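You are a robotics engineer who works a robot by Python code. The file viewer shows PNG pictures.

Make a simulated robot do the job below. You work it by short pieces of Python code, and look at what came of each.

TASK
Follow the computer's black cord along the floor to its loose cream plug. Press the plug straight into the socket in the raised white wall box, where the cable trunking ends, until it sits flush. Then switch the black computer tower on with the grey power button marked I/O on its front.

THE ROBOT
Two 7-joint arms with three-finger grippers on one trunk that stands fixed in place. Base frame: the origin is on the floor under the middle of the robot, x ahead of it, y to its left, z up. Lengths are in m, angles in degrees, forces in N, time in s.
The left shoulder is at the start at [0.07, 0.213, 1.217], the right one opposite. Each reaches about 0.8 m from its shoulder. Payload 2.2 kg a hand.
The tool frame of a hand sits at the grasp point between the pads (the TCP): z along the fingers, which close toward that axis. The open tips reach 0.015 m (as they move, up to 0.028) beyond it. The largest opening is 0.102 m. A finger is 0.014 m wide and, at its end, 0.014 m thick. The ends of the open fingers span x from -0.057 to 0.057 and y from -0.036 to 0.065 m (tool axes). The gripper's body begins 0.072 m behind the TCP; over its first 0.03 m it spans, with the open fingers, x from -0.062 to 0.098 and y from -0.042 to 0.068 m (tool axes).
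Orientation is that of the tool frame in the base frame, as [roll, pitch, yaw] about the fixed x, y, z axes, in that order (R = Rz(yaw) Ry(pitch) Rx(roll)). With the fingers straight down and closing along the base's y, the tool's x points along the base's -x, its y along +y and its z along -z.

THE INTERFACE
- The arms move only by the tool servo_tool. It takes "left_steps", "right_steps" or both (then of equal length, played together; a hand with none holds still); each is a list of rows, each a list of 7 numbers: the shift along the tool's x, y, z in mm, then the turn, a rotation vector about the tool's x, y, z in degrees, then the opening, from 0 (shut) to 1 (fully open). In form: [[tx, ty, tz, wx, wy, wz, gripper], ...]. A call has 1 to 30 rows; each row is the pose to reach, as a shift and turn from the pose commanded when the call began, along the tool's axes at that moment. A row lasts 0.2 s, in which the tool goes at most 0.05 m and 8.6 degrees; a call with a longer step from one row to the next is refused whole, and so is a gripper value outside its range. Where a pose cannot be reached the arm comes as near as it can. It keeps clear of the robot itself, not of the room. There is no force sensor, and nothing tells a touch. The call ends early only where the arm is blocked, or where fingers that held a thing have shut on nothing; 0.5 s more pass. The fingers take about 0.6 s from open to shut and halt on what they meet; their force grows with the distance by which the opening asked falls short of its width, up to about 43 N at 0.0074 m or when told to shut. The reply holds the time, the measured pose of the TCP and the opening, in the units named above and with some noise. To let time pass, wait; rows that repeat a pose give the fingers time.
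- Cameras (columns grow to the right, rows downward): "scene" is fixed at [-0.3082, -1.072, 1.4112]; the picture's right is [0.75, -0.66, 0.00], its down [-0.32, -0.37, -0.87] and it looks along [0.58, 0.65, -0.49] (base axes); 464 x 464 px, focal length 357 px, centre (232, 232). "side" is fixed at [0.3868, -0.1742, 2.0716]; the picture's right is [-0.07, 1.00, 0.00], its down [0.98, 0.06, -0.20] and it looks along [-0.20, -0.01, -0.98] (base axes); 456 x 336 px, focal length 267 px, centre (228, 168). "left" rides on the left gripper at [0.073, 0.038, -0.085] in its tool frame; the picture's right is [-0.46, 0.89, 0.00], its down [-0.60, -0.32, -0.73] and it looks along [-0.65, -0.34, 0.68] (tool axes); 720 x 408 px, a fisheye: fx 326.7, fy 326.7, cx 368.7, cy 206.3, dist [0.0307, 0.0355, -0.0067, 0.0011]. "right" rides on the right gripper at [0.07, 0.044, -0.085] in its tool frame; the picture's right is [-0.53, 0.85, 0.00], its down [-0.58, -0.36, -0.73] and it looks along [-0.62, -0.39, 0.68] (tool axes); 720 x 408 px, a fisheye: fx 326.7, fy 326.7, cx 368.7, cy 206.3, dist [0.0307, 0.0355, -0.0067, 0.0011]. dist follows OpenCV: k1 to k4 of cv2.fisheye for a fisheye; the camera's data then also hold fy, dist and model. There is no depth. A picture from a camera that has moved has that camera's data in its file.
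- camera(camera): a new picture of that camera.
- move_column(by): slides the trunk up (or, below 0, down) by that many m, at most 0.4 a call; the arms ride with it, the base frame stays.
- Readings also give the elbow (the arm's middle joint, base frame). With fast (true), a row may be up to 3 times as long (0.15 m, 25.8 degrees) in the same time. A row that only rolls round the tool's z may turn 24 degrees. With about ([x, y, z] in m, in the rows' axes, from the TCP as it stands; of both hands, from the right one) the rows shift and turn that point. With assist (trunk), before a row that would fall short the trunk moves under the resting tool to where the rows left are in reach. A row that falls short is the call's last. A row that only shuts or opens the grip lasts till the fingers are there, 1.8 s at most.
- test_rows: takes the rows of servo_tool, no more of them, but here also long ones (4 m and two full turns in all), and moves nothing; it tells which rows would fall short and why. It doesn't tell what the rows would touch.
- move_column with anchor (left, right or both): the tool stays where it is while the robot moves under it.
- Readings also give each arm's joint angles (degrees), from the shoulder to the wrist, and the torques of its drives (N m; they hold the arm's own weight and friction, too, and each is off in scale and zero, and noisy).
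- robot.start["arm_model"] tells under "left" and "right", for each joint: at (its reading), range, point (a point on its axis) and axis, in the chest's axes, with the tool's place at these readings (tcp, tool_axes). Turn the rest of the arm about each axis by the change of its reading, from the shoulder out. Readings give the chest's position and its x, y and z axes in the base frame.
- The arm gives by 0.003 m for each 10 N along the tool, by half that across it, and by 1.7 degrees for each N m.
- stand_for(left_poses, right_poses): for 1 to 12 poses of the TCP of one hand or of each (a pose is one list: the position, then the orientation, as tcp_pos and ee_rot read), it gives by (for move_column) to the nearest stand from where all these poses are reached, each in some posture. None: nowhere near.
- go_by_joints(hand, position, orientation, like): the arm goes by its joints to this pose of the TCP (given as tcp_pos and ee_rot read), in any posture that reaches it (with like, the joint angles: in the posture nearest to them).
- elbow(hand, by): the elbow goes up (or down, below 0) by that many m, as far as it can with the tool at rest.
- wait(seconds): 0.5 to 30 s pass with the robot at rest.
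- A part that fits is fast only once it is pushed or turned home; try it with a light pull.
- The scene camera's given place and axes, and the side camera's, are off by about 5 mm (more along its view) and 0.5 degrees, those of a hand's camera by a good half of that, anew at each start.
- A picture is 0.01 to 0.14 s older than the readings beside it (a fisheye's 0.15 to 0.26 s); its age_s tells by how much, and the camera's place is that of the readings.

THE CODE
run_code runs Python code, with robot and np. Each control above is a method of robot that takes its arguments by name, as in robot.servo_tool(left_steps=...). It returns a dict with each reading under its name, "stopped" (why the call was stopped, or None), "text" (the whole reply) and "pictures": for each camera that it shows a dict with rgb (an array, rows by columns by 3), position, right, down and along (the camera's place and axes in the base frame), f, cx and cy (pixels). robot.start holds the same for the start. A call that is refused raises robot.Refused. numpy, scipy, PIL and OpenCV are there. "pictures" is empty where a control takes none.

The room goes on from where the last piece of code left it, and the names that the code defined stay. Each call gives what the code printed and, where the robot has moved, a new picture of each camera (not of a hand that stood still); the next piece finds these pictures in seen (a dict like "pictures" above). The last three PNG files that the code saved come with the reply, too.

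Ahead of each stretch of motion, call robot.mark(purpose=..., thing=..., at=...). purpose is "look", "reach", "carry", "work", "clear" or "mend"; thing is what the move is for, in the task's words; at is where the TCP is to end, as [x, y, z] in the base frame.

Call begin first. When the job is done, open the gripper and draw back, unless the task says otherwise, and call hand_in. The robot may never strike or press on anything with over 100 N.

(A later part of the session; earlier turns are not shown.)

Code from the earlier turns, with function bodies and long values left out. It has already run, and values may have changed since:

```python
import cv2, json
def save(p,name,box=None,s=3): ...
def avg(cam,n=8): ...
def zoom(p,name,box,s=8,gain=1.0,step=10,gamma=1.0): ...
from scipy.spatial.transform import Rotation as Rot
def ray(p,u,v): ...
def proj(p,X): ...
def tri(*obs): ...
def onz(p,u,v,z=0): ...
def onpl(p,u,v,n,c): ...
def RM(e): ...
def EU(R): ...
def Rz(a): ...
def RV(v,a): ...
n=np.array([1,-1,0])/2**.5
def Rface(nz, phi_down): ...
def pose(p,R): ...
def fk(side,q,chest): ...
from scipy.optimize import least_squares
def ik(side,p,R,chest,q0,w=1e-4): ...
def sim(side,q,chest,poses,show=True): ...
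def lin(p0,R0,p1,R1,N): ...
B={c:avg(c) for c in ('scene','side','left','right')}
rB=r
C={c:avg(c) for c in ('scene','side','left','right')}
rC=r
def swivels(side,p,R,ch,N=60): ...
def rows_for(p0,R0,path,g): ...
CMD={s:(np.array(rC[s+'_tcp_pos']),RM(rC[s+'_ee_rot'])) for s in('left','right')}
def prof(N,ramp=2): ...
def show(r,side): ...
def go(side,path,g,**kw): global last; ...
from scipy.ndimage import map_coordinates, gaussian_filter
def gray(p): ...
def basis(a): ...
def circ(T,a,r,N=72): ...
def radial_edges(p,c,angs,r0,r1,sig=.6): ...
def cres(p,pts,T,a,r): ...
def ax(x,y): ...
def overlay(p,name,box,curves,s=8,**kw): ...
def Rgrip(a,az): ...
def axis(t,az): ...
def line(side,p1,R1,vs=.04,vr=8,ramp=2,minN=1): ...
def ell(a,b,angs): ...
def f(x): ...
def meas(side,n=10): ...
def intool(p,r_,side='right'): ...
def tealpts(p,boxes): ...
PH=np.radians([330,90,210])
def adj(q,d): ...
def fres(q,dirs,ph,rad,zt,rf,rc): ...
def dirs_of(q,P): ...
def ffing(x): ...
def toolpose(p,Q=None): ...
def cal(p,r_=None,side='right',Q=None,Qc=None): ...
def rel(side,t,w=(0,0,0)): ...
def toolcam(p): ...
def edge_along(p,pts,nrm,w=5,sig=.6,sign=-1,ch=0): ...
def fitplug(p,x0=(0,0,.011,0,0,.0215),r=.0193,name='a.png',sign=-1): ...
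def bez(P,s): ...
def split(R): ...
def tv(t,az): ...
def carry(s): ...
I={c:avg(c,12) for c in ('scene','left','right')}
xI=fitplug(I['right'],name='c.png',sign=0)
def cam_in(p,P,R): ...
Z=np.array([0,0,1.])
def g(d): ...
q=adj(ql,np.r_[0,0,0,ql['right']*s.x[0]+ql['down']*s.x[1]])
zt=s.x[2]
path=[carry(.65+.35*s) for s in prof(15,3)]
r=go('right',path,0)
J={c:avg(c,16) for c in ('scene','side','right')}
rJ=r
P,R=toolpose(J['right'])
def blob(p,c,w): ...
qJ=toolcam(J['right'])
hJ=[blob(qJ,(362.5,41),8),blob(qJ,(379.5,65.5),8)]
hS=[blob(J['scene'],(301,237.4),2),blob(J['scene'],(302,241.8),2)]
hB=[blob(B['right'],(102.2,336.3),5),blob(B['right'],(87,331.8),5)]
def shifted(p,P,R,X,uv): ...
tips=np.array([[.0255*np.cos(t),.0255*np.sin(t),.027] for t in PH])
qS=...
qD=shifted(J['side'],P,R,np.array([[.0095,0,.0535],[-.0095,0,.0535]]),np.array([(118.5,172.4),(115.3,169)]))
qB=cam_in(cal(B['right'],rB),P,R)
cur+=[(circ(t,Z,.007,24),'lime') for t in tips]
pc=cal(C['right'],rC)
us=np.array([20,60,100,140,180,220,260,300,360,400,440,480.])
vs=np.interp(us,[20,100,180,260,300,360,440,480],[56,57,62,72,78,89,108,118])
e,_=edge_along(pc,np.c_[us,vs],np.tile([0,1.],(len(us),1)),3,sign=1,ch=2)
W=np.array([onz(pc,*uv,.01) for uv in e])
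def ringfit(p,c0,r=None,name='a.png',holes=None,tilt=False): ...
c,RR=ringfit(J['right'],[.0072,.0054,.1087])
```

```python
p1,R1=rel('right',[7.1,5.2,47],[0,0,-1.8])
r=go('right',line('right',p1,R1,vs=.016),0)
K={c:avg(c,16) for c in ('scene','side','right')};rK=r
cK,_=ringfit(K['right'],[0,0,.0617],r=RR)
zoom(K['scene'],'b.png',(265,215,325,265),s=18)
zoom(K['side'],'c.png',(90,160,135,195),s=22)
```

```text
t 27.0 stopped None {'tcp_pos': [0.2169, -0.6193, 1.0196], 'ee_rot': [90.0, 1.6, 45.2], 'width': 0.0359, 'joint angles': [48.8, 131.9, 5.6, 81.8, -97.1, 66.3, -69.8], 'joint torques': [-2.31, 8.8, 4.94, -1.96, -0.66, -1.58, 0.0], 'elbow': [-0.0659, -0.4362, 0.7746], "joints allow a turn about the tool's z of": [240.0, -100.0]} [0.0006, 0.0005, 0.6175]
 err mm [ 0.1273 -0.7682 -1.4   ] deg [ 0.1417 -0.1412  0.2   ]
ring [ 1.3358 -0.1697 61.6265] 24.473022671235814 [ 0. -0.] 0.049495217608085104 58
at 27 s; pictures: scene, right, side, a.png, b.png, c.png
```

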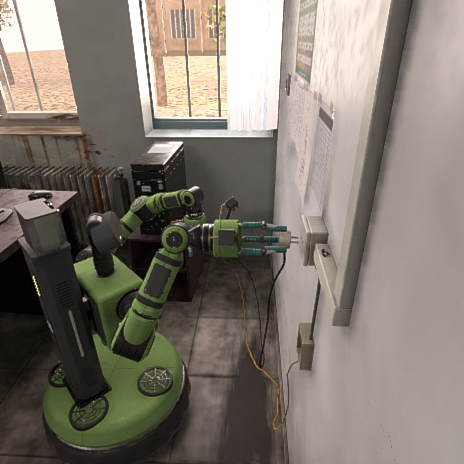

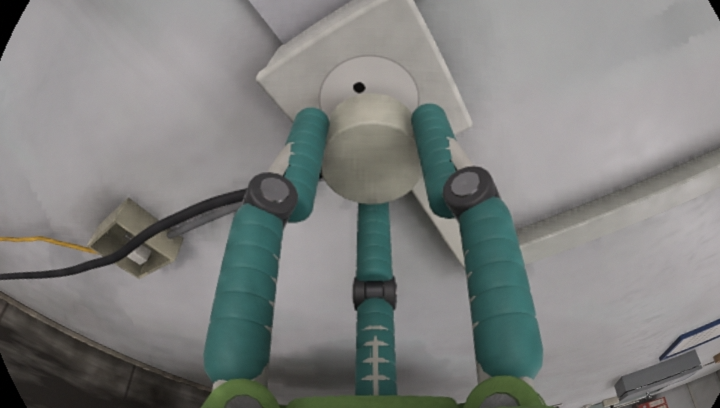

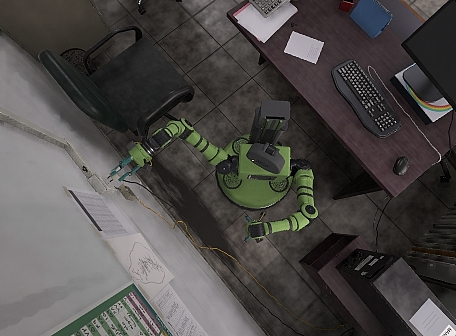

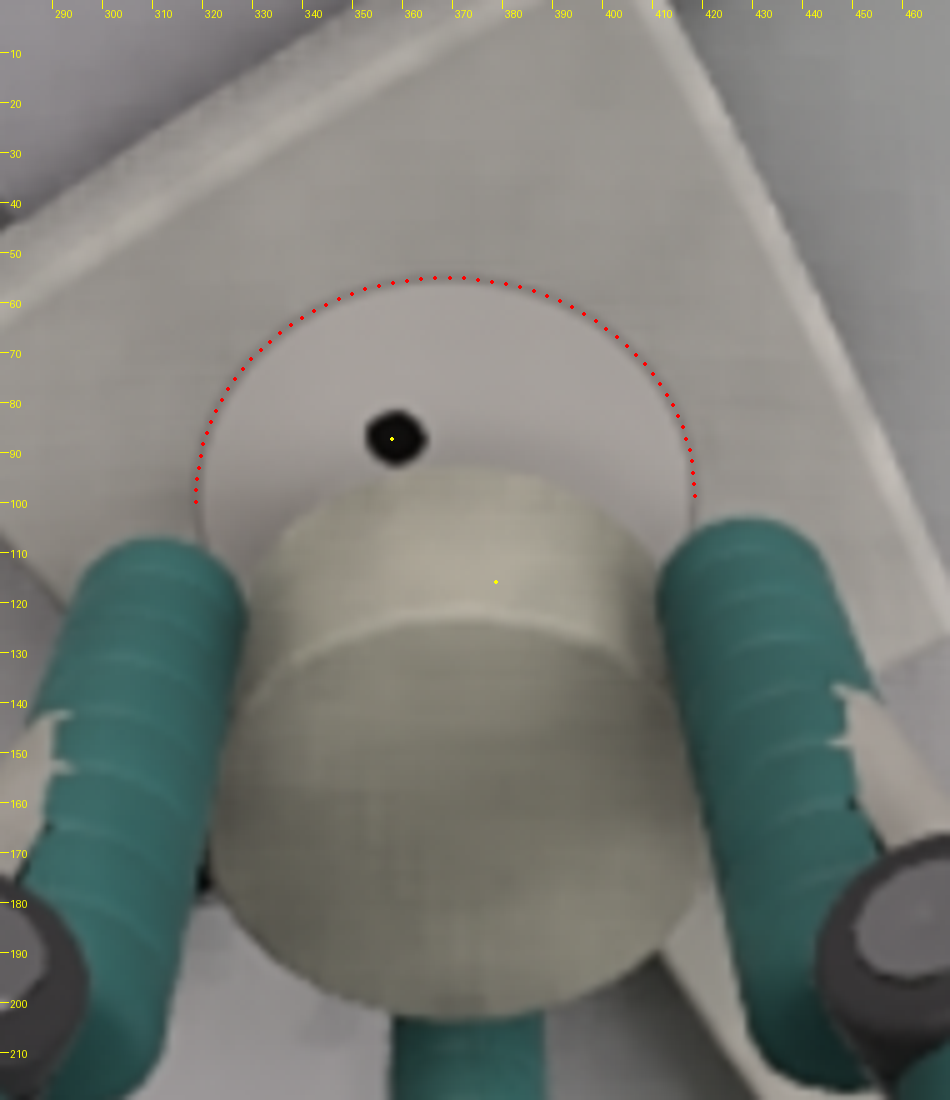

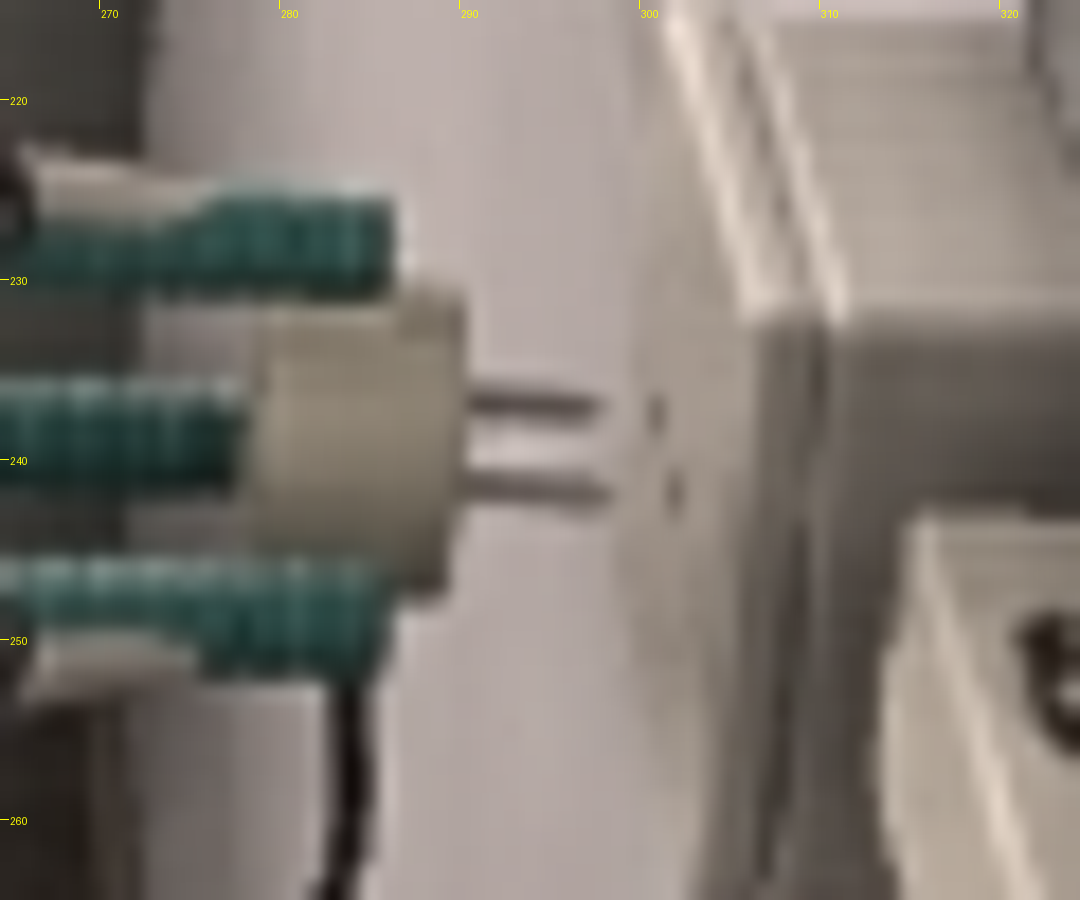

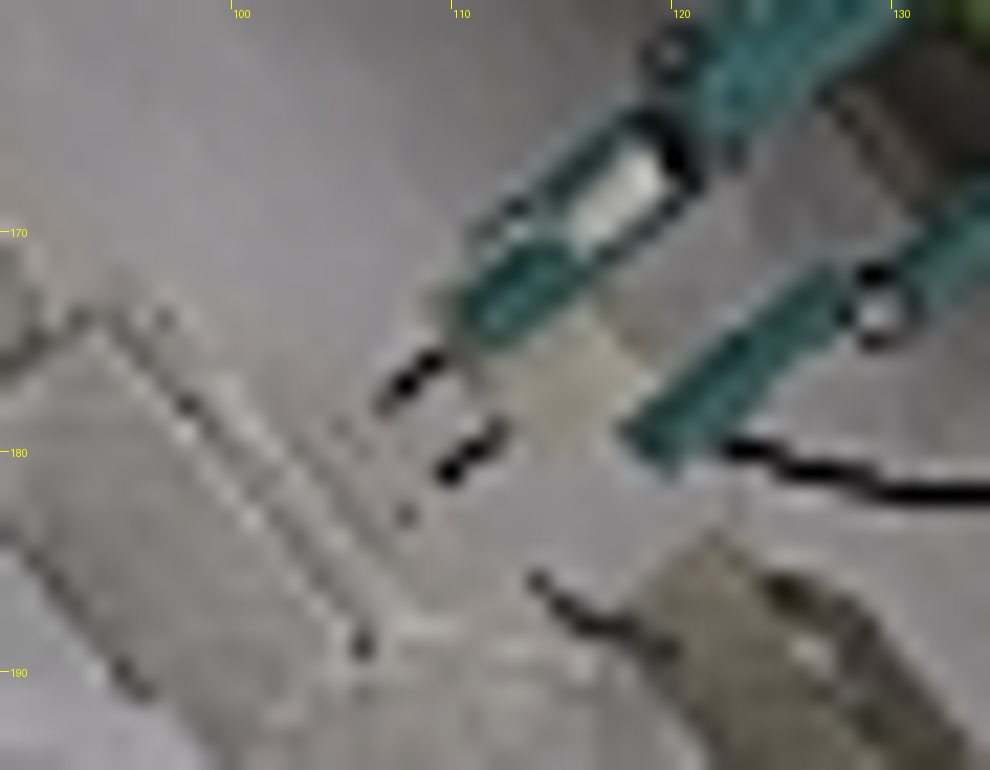

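```python
g_=gray(K['scene']);print(g_[233:246,289:304].round(0))
for u in range(291,298):
    col=g_[:,u];bg=np.median(np.r_[col[232:235],col[245:248]]);o=[]
    for lo,hi in((235,240),(240,245)):
        w=np.clip(bg-col[lo:hi],0,None);o.append((w*np.arange(lo,hi)).sum()/w.sum())
    print(u,np.round(o,2),round(o[1]-o[0],2))
PK,RK=toolpose(K['right']);qs_=cam_in(K['scene'],PK,RK)
for roll in(0,2,4,6):
    e=Rz(roll)@[1,0,0];print(roll,proj(qs_,Z*.045+e*.0095)-proj(qs_,Z*.045-e*.0095))
print('hole',onz(toolcam(K['right']),*blob(K['right'],(358.5,87),8),cK[2])-cK)
gl=I['left']['rgb'][...,0].astype(float);print(gl[195:216,38:54].round(0))
def linefit(us,v0):
    o=[]
    for u,v in zip(us,v0):
        lo=int(round(v))-3;col=gl[lo:lo+7,u];w=np.clip(np.linspace(col[0],col[-1],7)-col,0,None);o.append((u,(w*np.arange(lo,lo+7)).sum()/w.sum()))
    return np.array(o)
l1=linefit([40,41,42,43,44],[199.5,199.3,199,199,198.8]);l2=linefit([43,44,45,46,47,48],[212.3,212,212,211.6,211.3,211])
def off(l):
    o=[]
    for uv in l:
        O,d=ray(q,*uv);m=np.cross(d,Z);m/=np.linalg.norm(m);o.append(O@m)
    return np.array(o),m
o1,m=off(l1);o2,m2=off(l2);print(o1*1000,o2*1000,(o2.mean()-o1.mean())*1000)
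for roll in(0,2,4,6): print(roll,(Rz(roll)@[19,0,0])@((m+m2)/2))
```

```text
[[112. 109. 178. 174. 173. 173. 173. 171. 171. 170. 168. 157. 153. 154. 152.]
 [125. 118. 178. 176. 174. 175. 173. 171. 170. 169. 166. 152. 152. 154. 154.]
 [124. 122. 173. 178. 178. 178. 176. 173. 171. 169. 166. 150. 152. 154. 154.]
 [127. 119. 123. 128. 135. 140. 143. 153. 161. 169. 168. 154. 148. 154. 154.]
 [128. 116.  80.  76.  82.  82.  81.  84.  95. 136. 164. 154. 118. 152. 154.]
 [125. 116. 140. 134. 142. 130. 125. 117. 126. 155. 164. 153. 116. 152. 153.]
 [119. 111. 167. 175. 188. 184. 179. 176. 170. 167. 161. 150. 139. 153. 152.]
 [113. 111. 180. 183. 188. 185. 181. 173. 168. 163. 154. 146. 148. 147. 147.]
 [107.  92.  99. 104. 116. 118. 125. 128. 128. 151. 154. 148. 149. 123. 145.]
 [100.  90.  93.  92.  94.  92.  95.  96.  97. 109. 143. 149. 148. 109. 145.]
 [ 92. 119. 167. 168. 165. 154. 150. 134. 128. 139. 151. 150. 146. 126. 147.]
 [ 83. 135. 176. 176. 174. 173. 174. 172. 164. 162. 150. 145. 145. 142. 146.]
 [ 82. 155. 174. 173. 170. 170. 171. 168. 164. 161. 145. 143. 144. 144. 139.]]
291 [236.97 241.6 ] 4.63
292 [236.97 241.59] 4.62
293 [236.95 241.64] 4.69
294 [237.06 241.76] 4.7
295 [237.11 241.83] 4.72
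296 [237.24 241.96] 4.72
297 [237.3  242.04] 4.74
0 [-0.8263 -4.0522]
2 [-0.8008 -4.3143]
4 [-0.7744 -4.5712]
6 [-0.747  -4.8225]
hole [0.0093 0.0003 0.    ]
[[124. 124. 125. 126. 127. 126. 127. 127. 127. 127. 127. 126. 126. 126. 126. 126.]
 [126. 125. 125. 126. 128. 128. 129. 130. 129. 128. 127. 127. 127. 127. 127. 127.]
 [125. 126. 128. 127. 128. 127. 124. 124. 125. 129. 127. 127. 128. 127. 127. 128.]
 [116. 131. 128. 104.  96.  71.  51.  67.  95. 130. 127. 127. 128. 128. 127. 128.]
 [107.  43.  34.  33.  35.  36.  38.  37.  49. 127. 127. 128. 128. 129. 129. 129.]
 [121.  45.  28.  37.  50.  64.  78.  86.  97. 125. 126. 127. 129. 130. 131. 131.]
 [126.  92.  72.  74.  81.  85.  94. 104. 119. 125. 126. 128. 128. 131. 131. 131.]
 [128. 119. 100. 111. 121. 126. 127. 122. 123. 123. 124. 126. 127. 128. 129. 130.]
 [128. 128. 121. 133. 130. 131. 130. 127. 123. 123. 125. 127. 128. 128. 128. 128.]
 [128. 131. 126. 135. 130. 130. 128. 128. 124. 124. 126. 127. 127. 127. 128. 129.]
 [128. 131. 115. 140. 130. 129. 128. 128. 125. 125. 126. 127. 128. 127. 130. 133.]
 [128. 131. 119. 129. 129. 129. 128. 127. 126. 126. 127. 128. 128. 131. 133. 126.]
 [126. 131. 124. 120. 129. 130. 129. 128. 127. 126. 128. 130. 132. 135. 126. 123.]
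 [122. 128. 125. 115. 131. 130. 129. 129. 130. 128. 131. 134. 135. 122. 121. 127.]
 [120. 125. 124. 114. 131. 130. 131. 131. 132. 132. 134. 120. 105. 104. 121. 129.]
 [115. 121. 121. 117. 132. 134. 132. 119. 118. 100.  83.  69.  56.  68.  93. 123.]
 [112. 119. 119. 119. 112.  95.  78.  71.  73.  57.  38.  44.  49.  55.  79. 118.]
 [109. 115. 117. 118.  68.  42.  25.  30.  41.  51.  62.  75.  85.  94. 109. 119.]
 [102. 112. 114. 117.  53.  46.  51.  56.  66.  79.  91.  99. 110. 114. 118. 117.]
 [ 83. 111. 115. 118.  83.  83.  91.  95. 104. 108. 109. 110. 118. 117. 115. 115.]
 [ 58. 107. 114. 118. 106. 107. 110. 106. 108. 111. 112. 113. 115. 115. 114. 115.]]
[-7.7476 -7.981  -7.883  -7.8958 -7.9571] [7.7677 7.7786 7.8075 7.9136 7.7165 7.5923] 15.655589855601292
0 15.105783303302728
2 15.498621636677077
4 15.872577286966782
6 16.227194646815413
at 27 s; pictures: none, as the robot has not moved
```

```python
robot.mark(purpose='work',thing='cream plug into the socket in the raised white wall box',at=[float(v) for v in rel('right',[1,-.5,27])[0]])
path=[rel('right',[1.0*k,-.55*k,z],[0,0,-1.9*k]) for k,z in((.7,2),(1,4.5),(1,7),(1,10),(1,13),(1,16))]
r=go('right',path,0)
M={c:avg(c,10) for c in ('scene','right')};rM=r
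cM,_=ringfit(M['right'],[0,0,.047],r=RR)
zoom(M['scene'],'b.png',(265,215,325,265),s=18)
```

```text
t 28.5 stopped None {'tcp_pos': [0.2252, -0.6276, 1.018], 'ee_rot': [90.2, 4.0, 45.2], 'width': 0.0359, 'joint angles': [47.0, 131.4, 5.5, 80.3, -97.2, 65.0, -72.5], 'joint torques': [-2.99, 7.17, 3.86, -1.95, -0.87, -2.21, 0.08], 'elbow': [-0.0574, -0.438, 0.7761], "joints allow a turn about the tool's z of": [250.0, -100.0]} [0.0002, 0.0007, 0.6175]
 err mm [-3.581   1.551  -2.4189] deg [-0.0716  0.3531  0.1866]
ring [ 0.0389  0.1295 48.4525] 24.47302267123536 [ 0. -0.] 0.06211213065935549 45
at 29 s; pictures: scene, right, side, a.png, b.png
```

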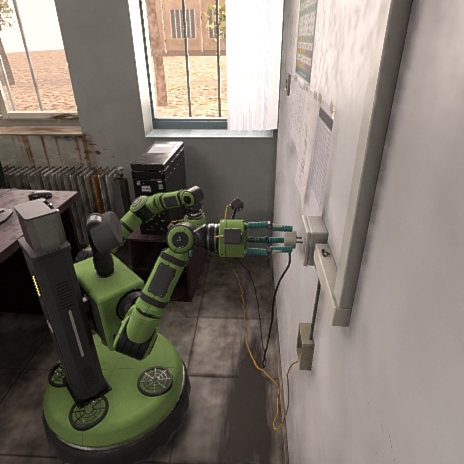

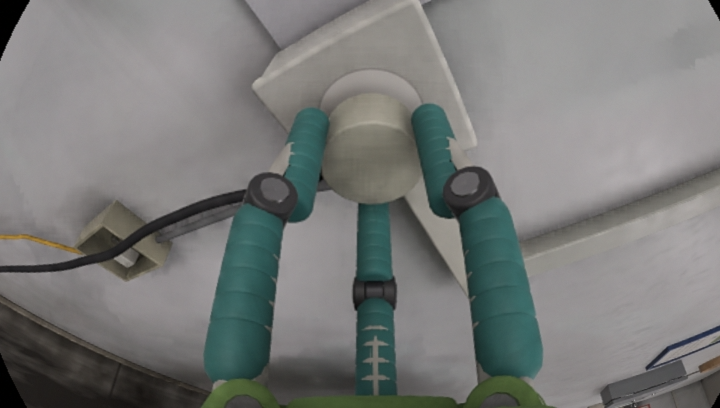

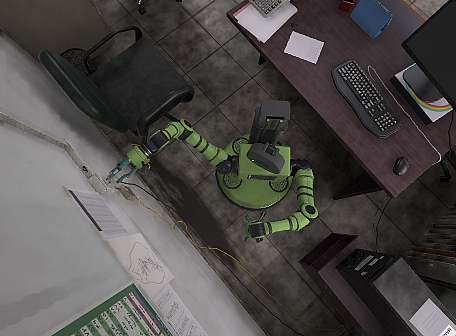

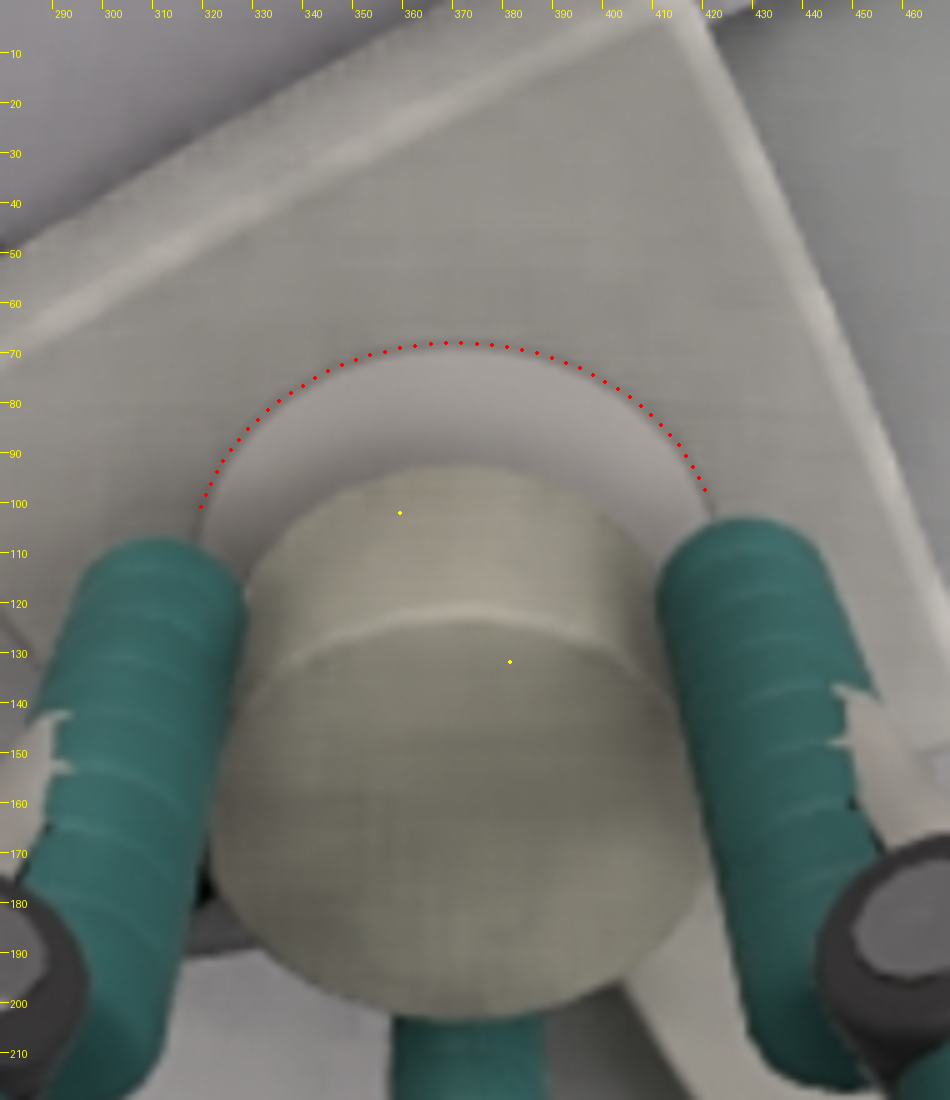

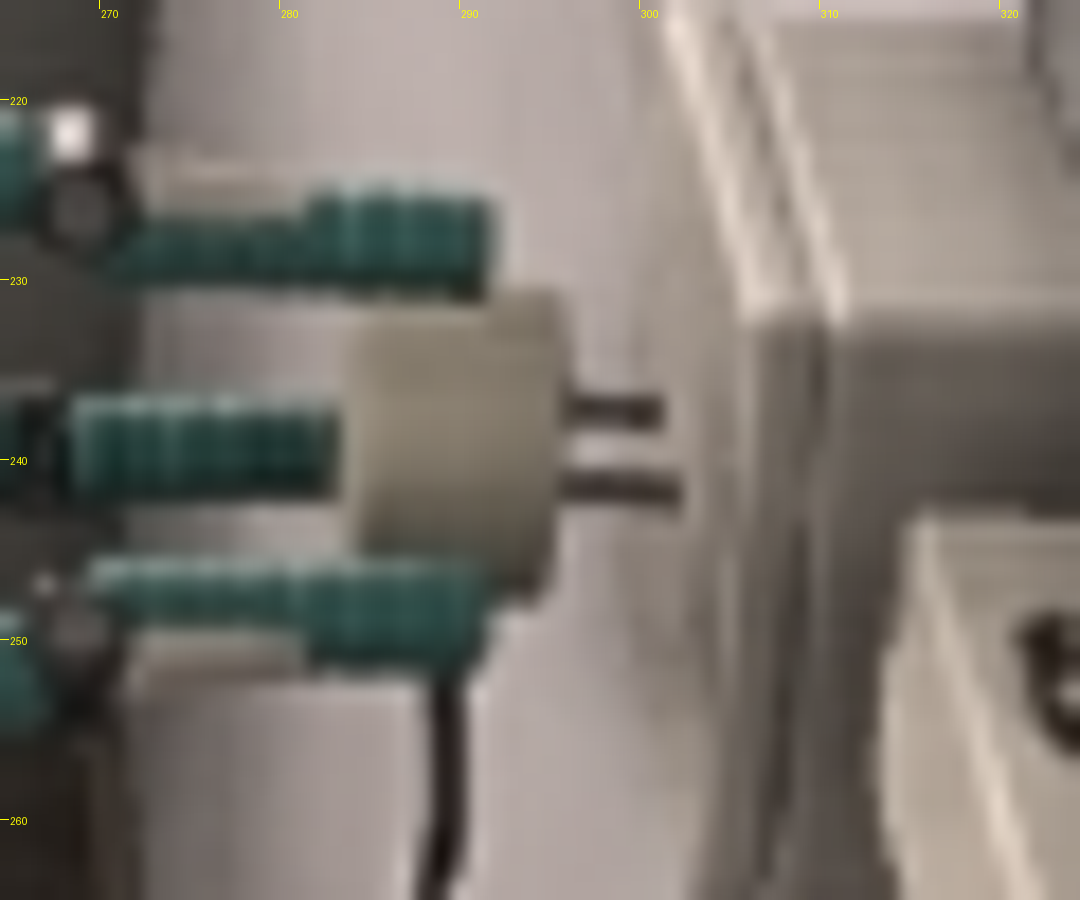

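```python
r=go('right',[rel('right',[0,0,z]) for z in(3,7,11,15,18,21)],0)
N_={c:avg(c,10) for c in ('scene','right')};rN=r
cN,_=ringfit(N_['right'],[0,0,.036],r=RR)
zoom(N_['scene'],'b.png',(265,215,325,265),s=18)
print([round(np.array(x['right_tcp_pos'])@n,4) for x in(rJ,rK,rM,rN)],[round(toolpose(x['right'])[0]@n,4) for x in(J,K,M,N_)],CMD['right'][0]@n)
```

```text
t 30.2 stopped None {'tcp_pos': [0.2327, -0.6345, 1.019], 'ee_rot': [90.5, 4.5, 45.3], 'width': 0.0359, 'joint angles': [45.0, 130.8, 5.7, 78.3, -97.1, 63.9, -73.8], 'joint torques': [-6.69, 3.57, 2.56, -3.47, -1.38, -4.19, 0.39], 'elbow': [-0.0521, -0.4388, 0.7797], "joints allow a turn about the tool's z of": [250.0, -100.0]} [-0.0009, -0.0001, 0.6166]
 err mm [-10.9302   9.5002  -1.4189] deg [-0.2154  0.9178  0.2642]
ring [ 16.6886  11.2443 -10.6052] 24.473022671235015 [-0.  0.] 1.2884425287488932 44
[np.float64(0.5438), np.float64(0.5913), np.float64(0.603), np.float64(0.6132)] [np.float64(0.5446), np.float64(0.5913), np.float64(0.6041), np.float64(0.6131)] 0.6276495085288445
at 30 s; pictures: scene, right, side, a.png, b.png
```

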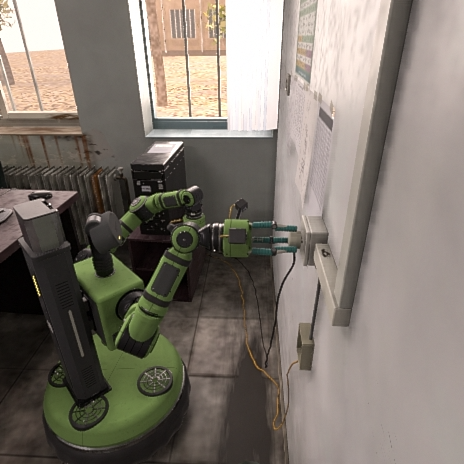

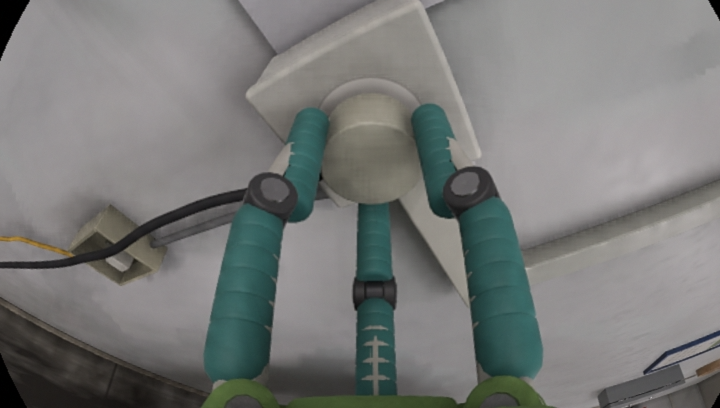

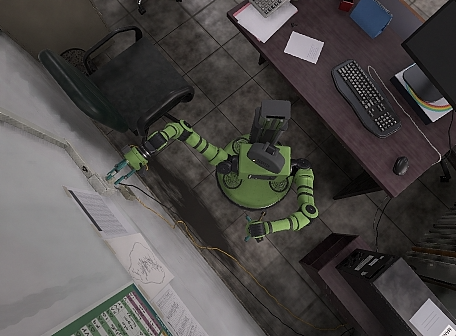

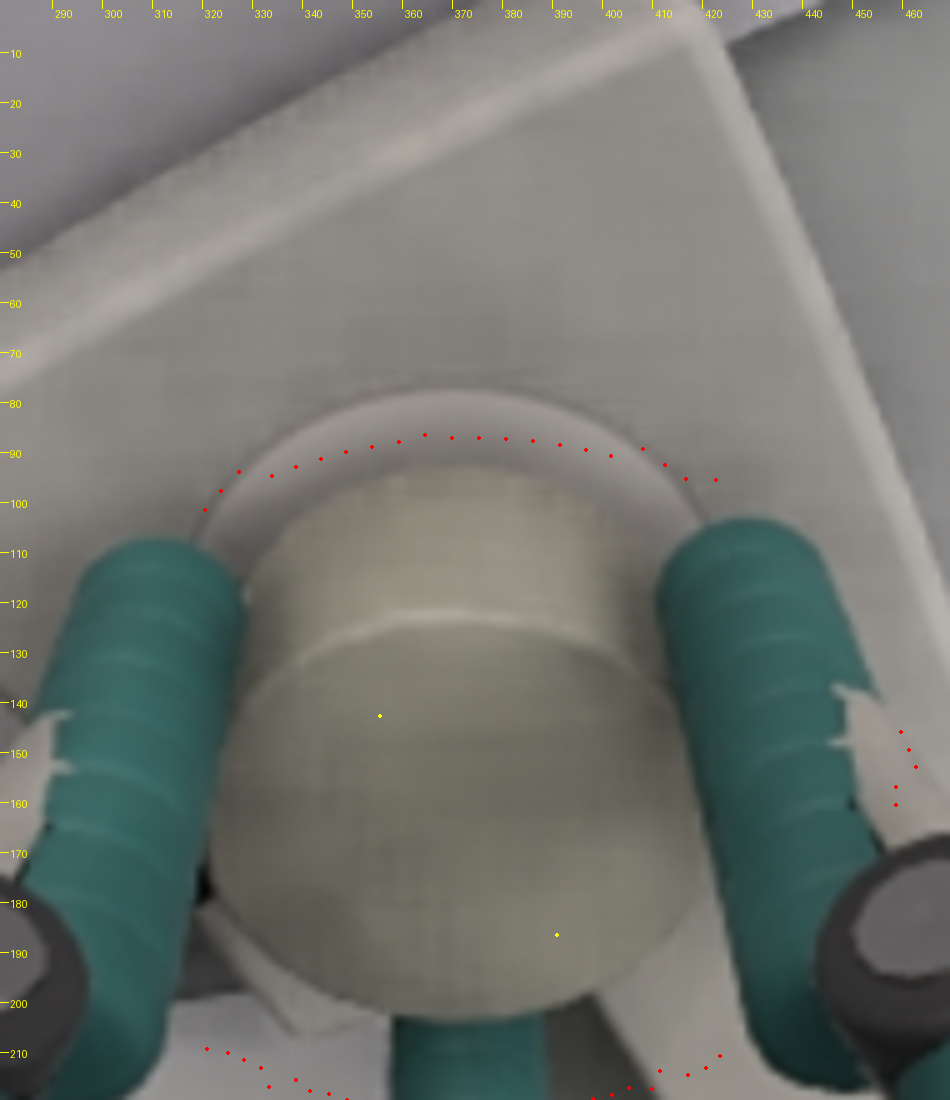

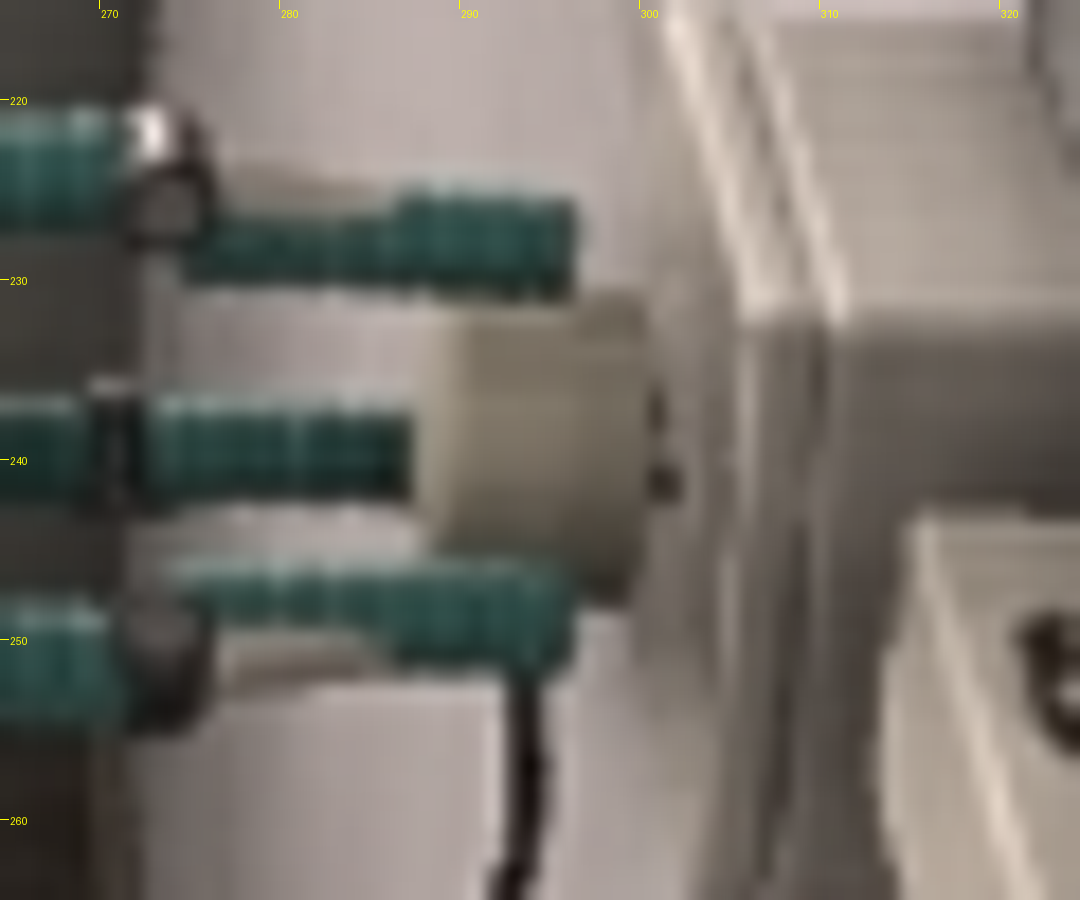

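```python
cN,_=ringfit(N_['right'],[0,0,.040],r=RR)
def wrench(r_,r0,side='right'):
    P_,R_,pts,axs=fk(side,r_[side+'_joint angles'],np.array(r_['chest position']))
    X=P_+R_[:,2]*.035
    Jm=np.array([np.r_[R_.T@np.cross(a,X-p),R_.T@a] for p,a in zip(pts,axs)])
    dt=np.array(r_[side+'_joint torques'])-np.array(r0[side+'_joint torques'])
    W=1/np.array([1,1,.6,.6,.15,.15,.1])
    w=np.linalg.lstsq(Jm*W[:,None],dt*W,rcond=None)[0];w3=np.linalg.lstsq(Jm[:,:3]*W[:,None],dt*W,rcond=None)[0]
    print('wrench on world (tool axes)',w.round(2),'res',(Jm@w-dt).round(2),'| force only',w3.round(1),(Jm[:,:3]@w3-dt).round(2),' fk-tcp',(R_.T@(P_-r_[side+'_tcp_pos'])*1000).round(1))
    return Jm
wrench(rJ,rK);wrench(rM,rK);print(wrench(rN,rK).round(2))
Rc=CMD['right'][1];print(Rc.T@(np.array(rN['right_tcp_pos'])-CMD['right'][0])*1000,Rot.from_matrix(Rc.T@RM(rN['right_ee_rot'])).as_rotvec(degrees=True))
print(rN['text'])
```

```text
ring [ 0.2513 -0.0429 39.728 ] 24.473022671235242 [-0.  0.] 0.06982575362010834 37
wrench on world (tool axes) [ 0.74  1.3   4.44  0.25 -0.31 -0.03] res [ 0.1   0.74 -0.32 -0.    0.02 -0.02  0.  ] | force only [-0.4  0.3  4.3] [ 0.52  0.56 -0.39 -0.25  0.05 -0.03  0.03]  fk-tcp [0.9 0.9 0.4]
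wrench on world (tool axes) [ 0.18 -3.47  4.36 -1.54 -0.12  0.08] res [-0.02 -0.12  0.06  0.   -0.    0.   -0.  ] | force only [-0.1  2.6  6.6] [-0.77  0.22  0.22 -0.3   0.01  0.02 -0.08]  fk-tcp [1.4 0.6 0.2]
wrench on world (tool axes) [-1.    9.14 23.69 -0.52  0.03  0.39] res [ 0.04  0.27 -0.14 -0.    0.01 -0.01  0.  ] | force only [-0.4 11.  24.1] [-0.58  0.6  -0.08  0.48 -0.06  0.01 -0.39]  fk-tcp [ 0.1 -2.8  3. ]
[[-0.29  0.16 -0.29 -0.71 -0.05  0.7 ]
 [-0.14  0.3  -0.33 -0.44 -0.75 -0.49]
 [ 0.1   0.36 -0.26 -0.9   0.39  0.2 ]
 [ 0.39 -0.04 -0.02  0.    0.45 -0.89]
 [ 0.21 -0.06 -0.    0.25  0.86  0.44]
 [-0.07 -0.24  0.    0.96 -0.28 -0.  ]
 [-0.    0.   -0.    0.   -0.    1.  ]]
[ -0.9175  -1.4812 -14.4465] [ 0.4785  0.2957 -0.8013]
t: 30.2
left_tcp_pos: [0.41, -0.0451, 0.6732]
left_ee_rot: [-179.8, 0.2, -179.8]
left_width: 0.1
left_joint angles: [121.3, 2.3, -79.3, 70.8, 117.3, -109.9, 76.5]
left_joint torques: [12.0, 2.43, 6.11, -1.78, -0.08, 0.1, -0.07]
left_elbow: [0.3255, 0.1962, 0.7798]
right_tcp_pos: [0.2327, -0.6345, 1.019]
right_ee_rot: [90.5, 4.5, 45.3]
right_width: 0.0359
right_joint angles: [45.0, 130.8, 5.7, 78.3, -97.1, 63.9, -73.8]
right_joint torques: [-6.69, 3.57, 2.56, -3.47, -1.38, -4.19, 0.39]
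right_elbow: [-0.0521, -0.4388, 0.7797]
right joints allow a turn about the tool's z of: [250.0, -100.0]
trunk travel left (down, up): [-0.155, 0.785]
chest position: [-0.0009, -0.0001, 0.6166]
chest axes: [[1.0, 0.0, 0.0032], [0.0, 1.0, -0.0022], [-0.0032, 0.0022, 1.0]]
at 30 s; pictures: a.png
```

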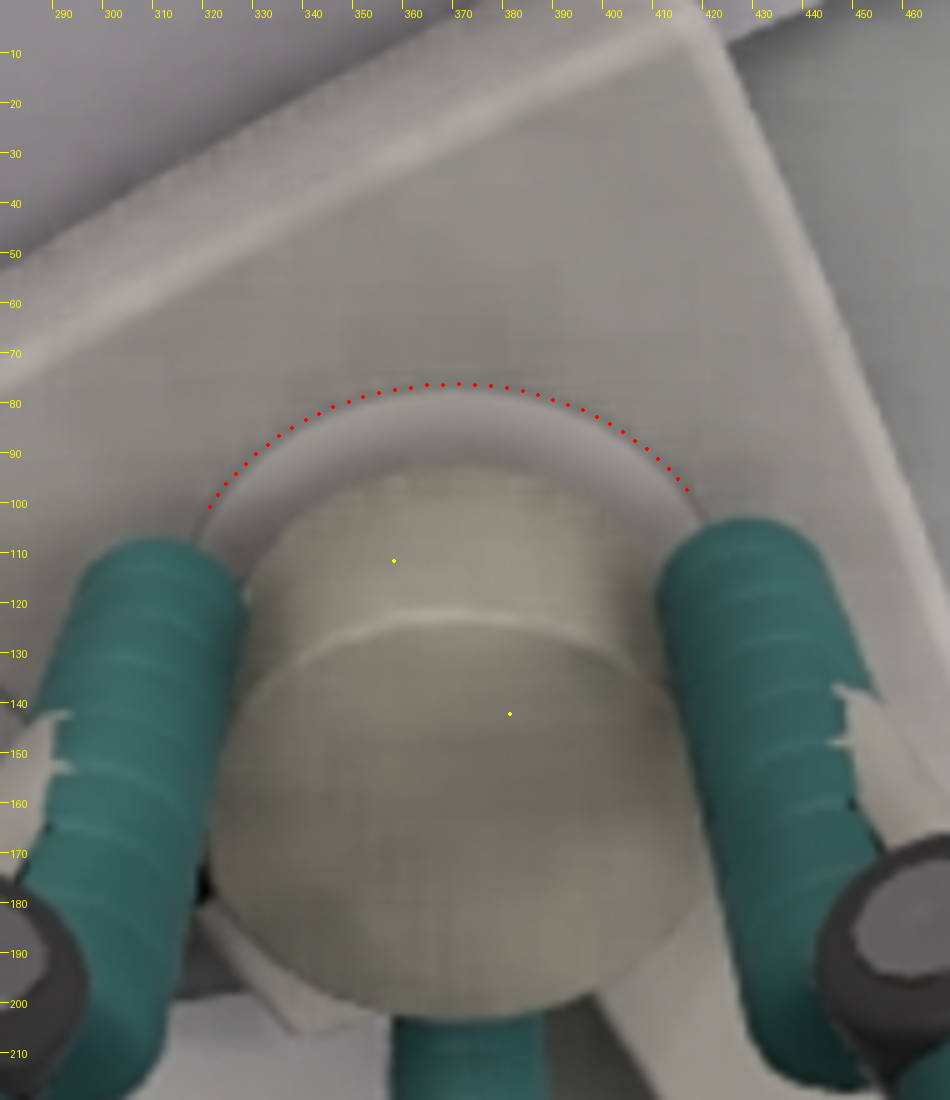

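```python
r=go('right',[rel('right',[0,-2.5*k,13*k],[0,0,-.7*k]) for k in(.25,.5,.75,1)],0)
O_={c:avg(c,10) for c in ('scene','right')};rO=r
zz=.6529-toolpose(O_['right'])[0]@n;print(zz)
cO,_=ringfit(O_['right'],[0,0,zz],r=RR)
zoom(O_['scene'],'b.png',(265,215,325,265),s=18)
wrench(rO,rK);xO=fitplug(O_['right'],x0=xI,name='c.png',sign=0)
```

```text
t 31.3 stopped None {'tcp_pos': [0.2367, -0.6394, 1.0183], 'ee_rot': [90.4, 4.6, 45.5], 'width': 0.0359, 'joint angles': [44.2, 130.3, 5.6, 77.4, -97.2, 63.1, -74.3], 'joint torques': [-8.23, 1.38, 0.25, -4.06, -2.39, -5.23, 0.13], 'elbow': [-0.0485, -0.4434, 0.7806], "joints allow a turn about the tool's z of": [250.0, -90.0]} [-0.0027, 0.0018, 0.6173]
 err mm [-16.0085  13.9067   0.3759] deg [0.1387 0.424  0.4686]
0.03398078142156946
ring [ 0.9687  0.323  33.067 ] 24.47302267123529 [-0.  0.] 0.07606982712628252 33
wrench on world (tool axes) [-2.53  6.54 33.69 -2.43 -0.32  0.13] res [-0.03 -0.19  0.1   0.   -0.01  0.   -0.  ] | force only [-3.4 16.1 37.7] [-1.13  0.32  0.33 -0.51  0.03  0.02 -0.13]  fk-tcp [ 0.3 -3.   1.7]
back [-0.411  -0.159  12.2842] tilt [-0.0714  0.2251] L 24.034073828561205 front [-0.4409 -0.0646 36.3181] rms 1.3463126670502783
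at 31 s; pictures: scene, right, side, a.png, b.png, c.png
```

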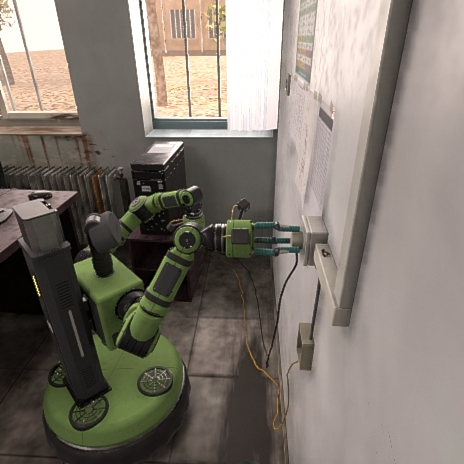

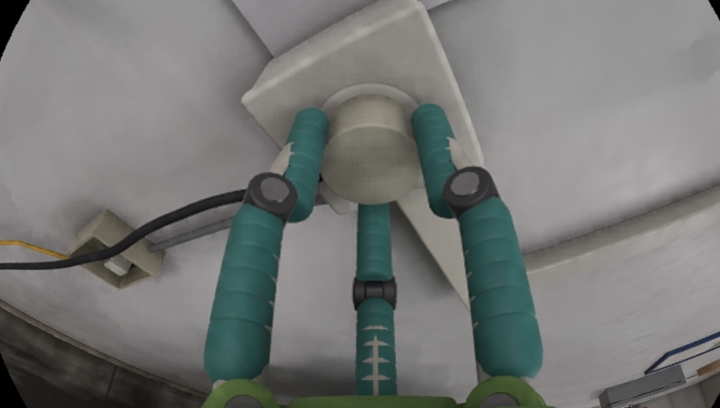

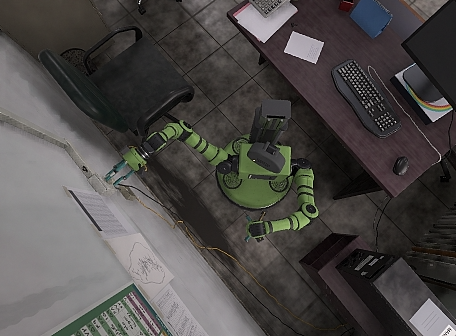

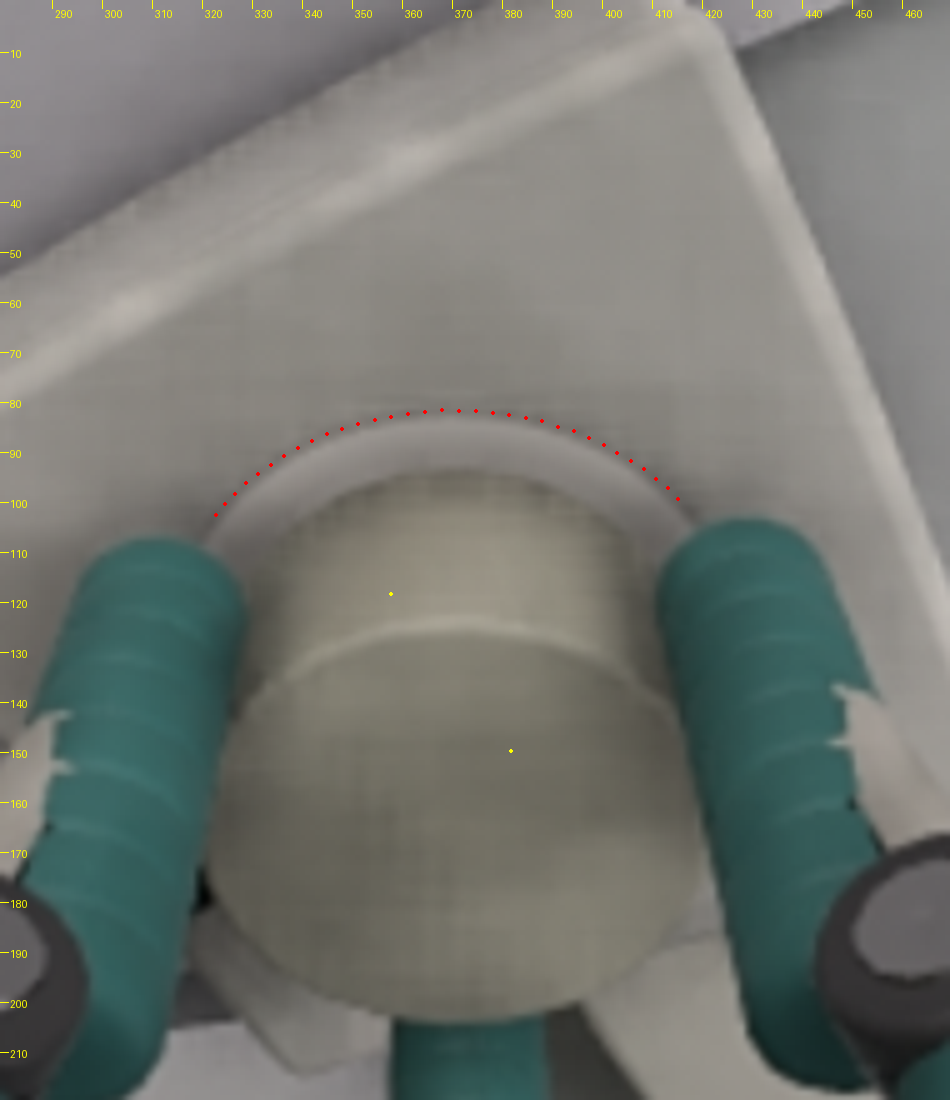

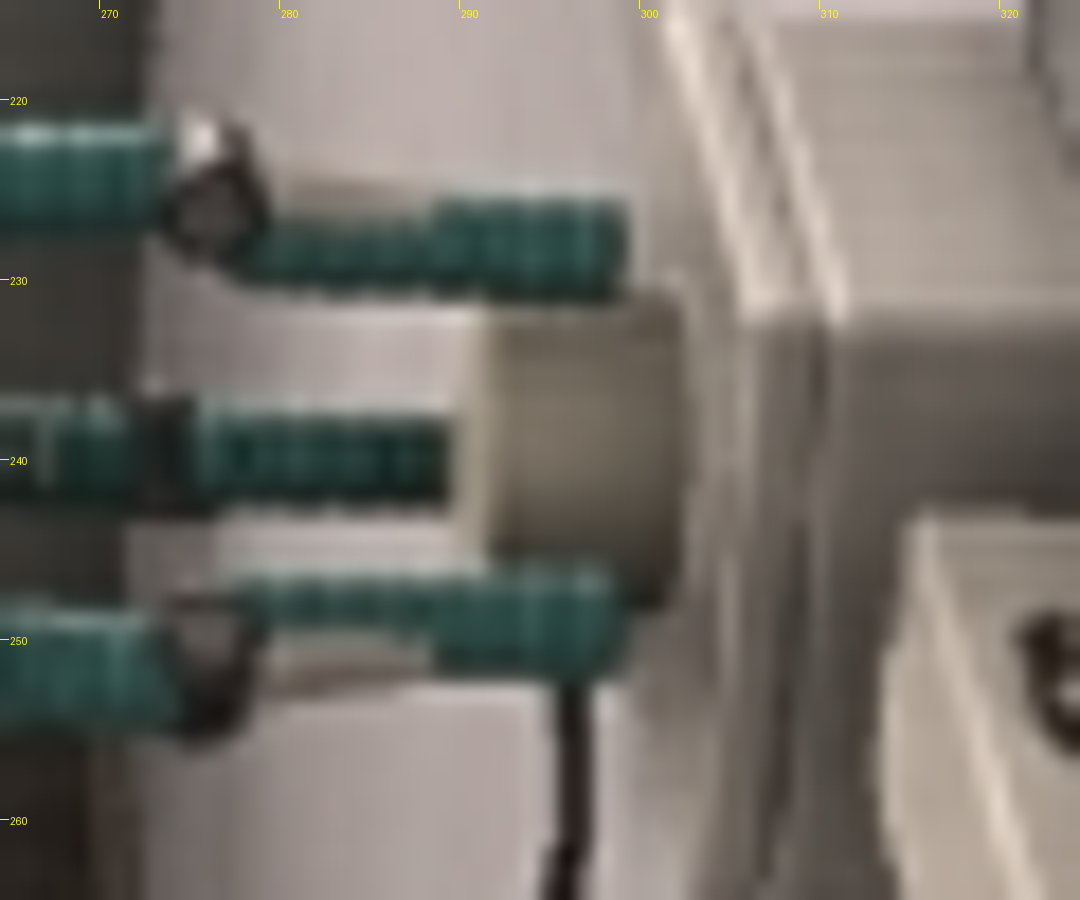

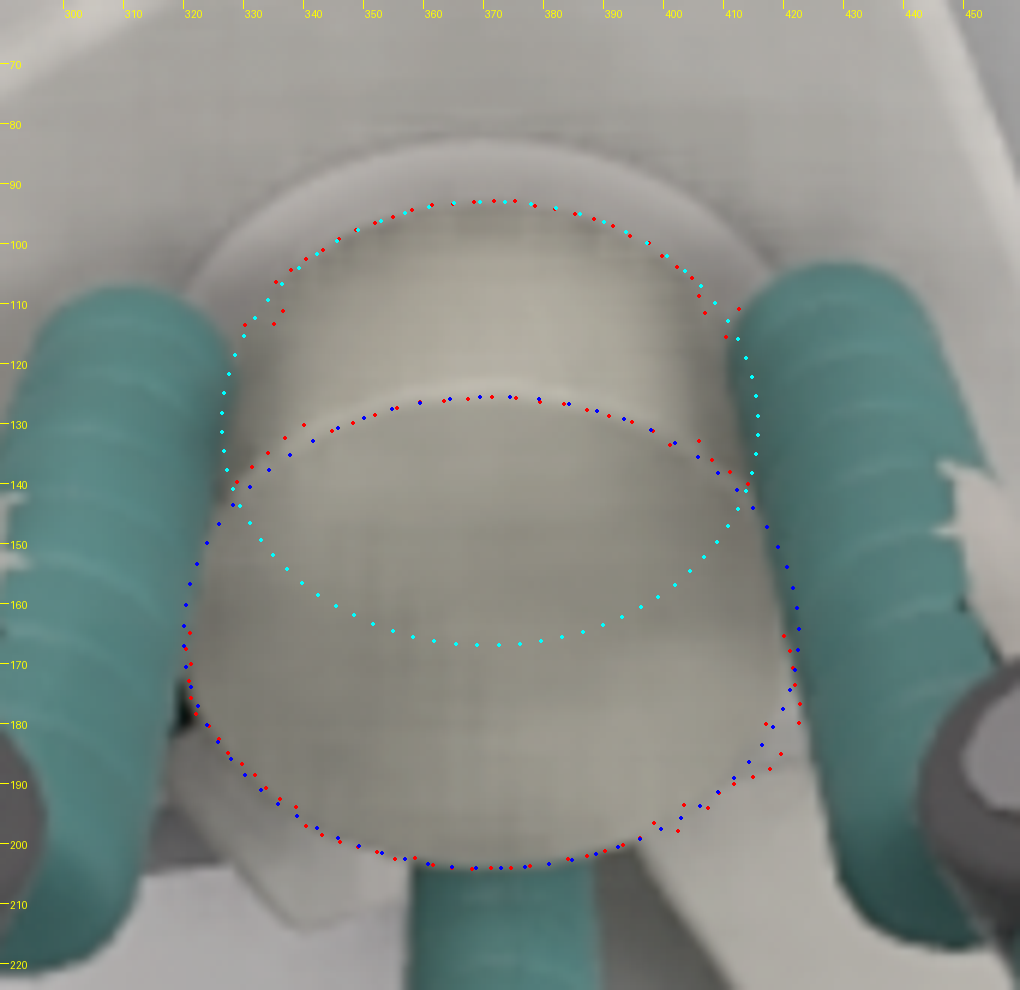

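```python
r=go('right',[rel('right',[0,1.5*k,-24*k]) for k in(.25,.55,.8,.92,1)],0)
U={c:avg(c,10) for c in ('scene','right')};rU=r
zz=.6529-toolpose(U['right'])[0]@n;print(zz,.6529-CMD['right'][0]@n)
cU,_=ringfit(U['right'],[0,0,zz],r=RR)
zoom(U['scene'],'b.png',(265,215,325,265),s=18)
wrench(rU,rK);
```

```text
t 32.4 stopped None {'tcp_pos': [0.2368, -0.6393, 1.0178], 'ee_rot': [90.0, 4.4, 45.3], 'width': 0.0359, 'joint angles': [45.1, 130.6, 5.3, 78.3, -97.5, 63.0, -73.7], 'joint torques': [-1.58, 9.33, 4.58, -0.45, -0.06, -1.09, 0.16], 'elbow': [-0.0519, -0.442, 0.779], "joints allow a turn about the tool's z of": [250.0, -100.0]} [0.0002, -0.0006, 0.6168]
 err mm [ 0.9807 -3.0452 -1.6197] deg [-0.  -0.   0.3]
0.034984761548568555 0.036250491471155555
ring [ 1.0842  0.7107 32.696 ] 24.4730226712353 [0. 0.] 0.08868188374587849 33
wrench on world (tool axes) [ 3.51 -9.67 -6.71 -1.76 -0.47  0.16] res [-0.11 -0.75  0.38  0.   -0.02  0.02 -0.  ] | force only [ 2.1 -2.8 -3.7] [-0.75 -0.45  0.54 -0.5   0.02  0.03 -0.16]  fk-tcp [-0.1 -0.8  0.3]
at 32 s; pictures: scene, side, a.png, b.png
```

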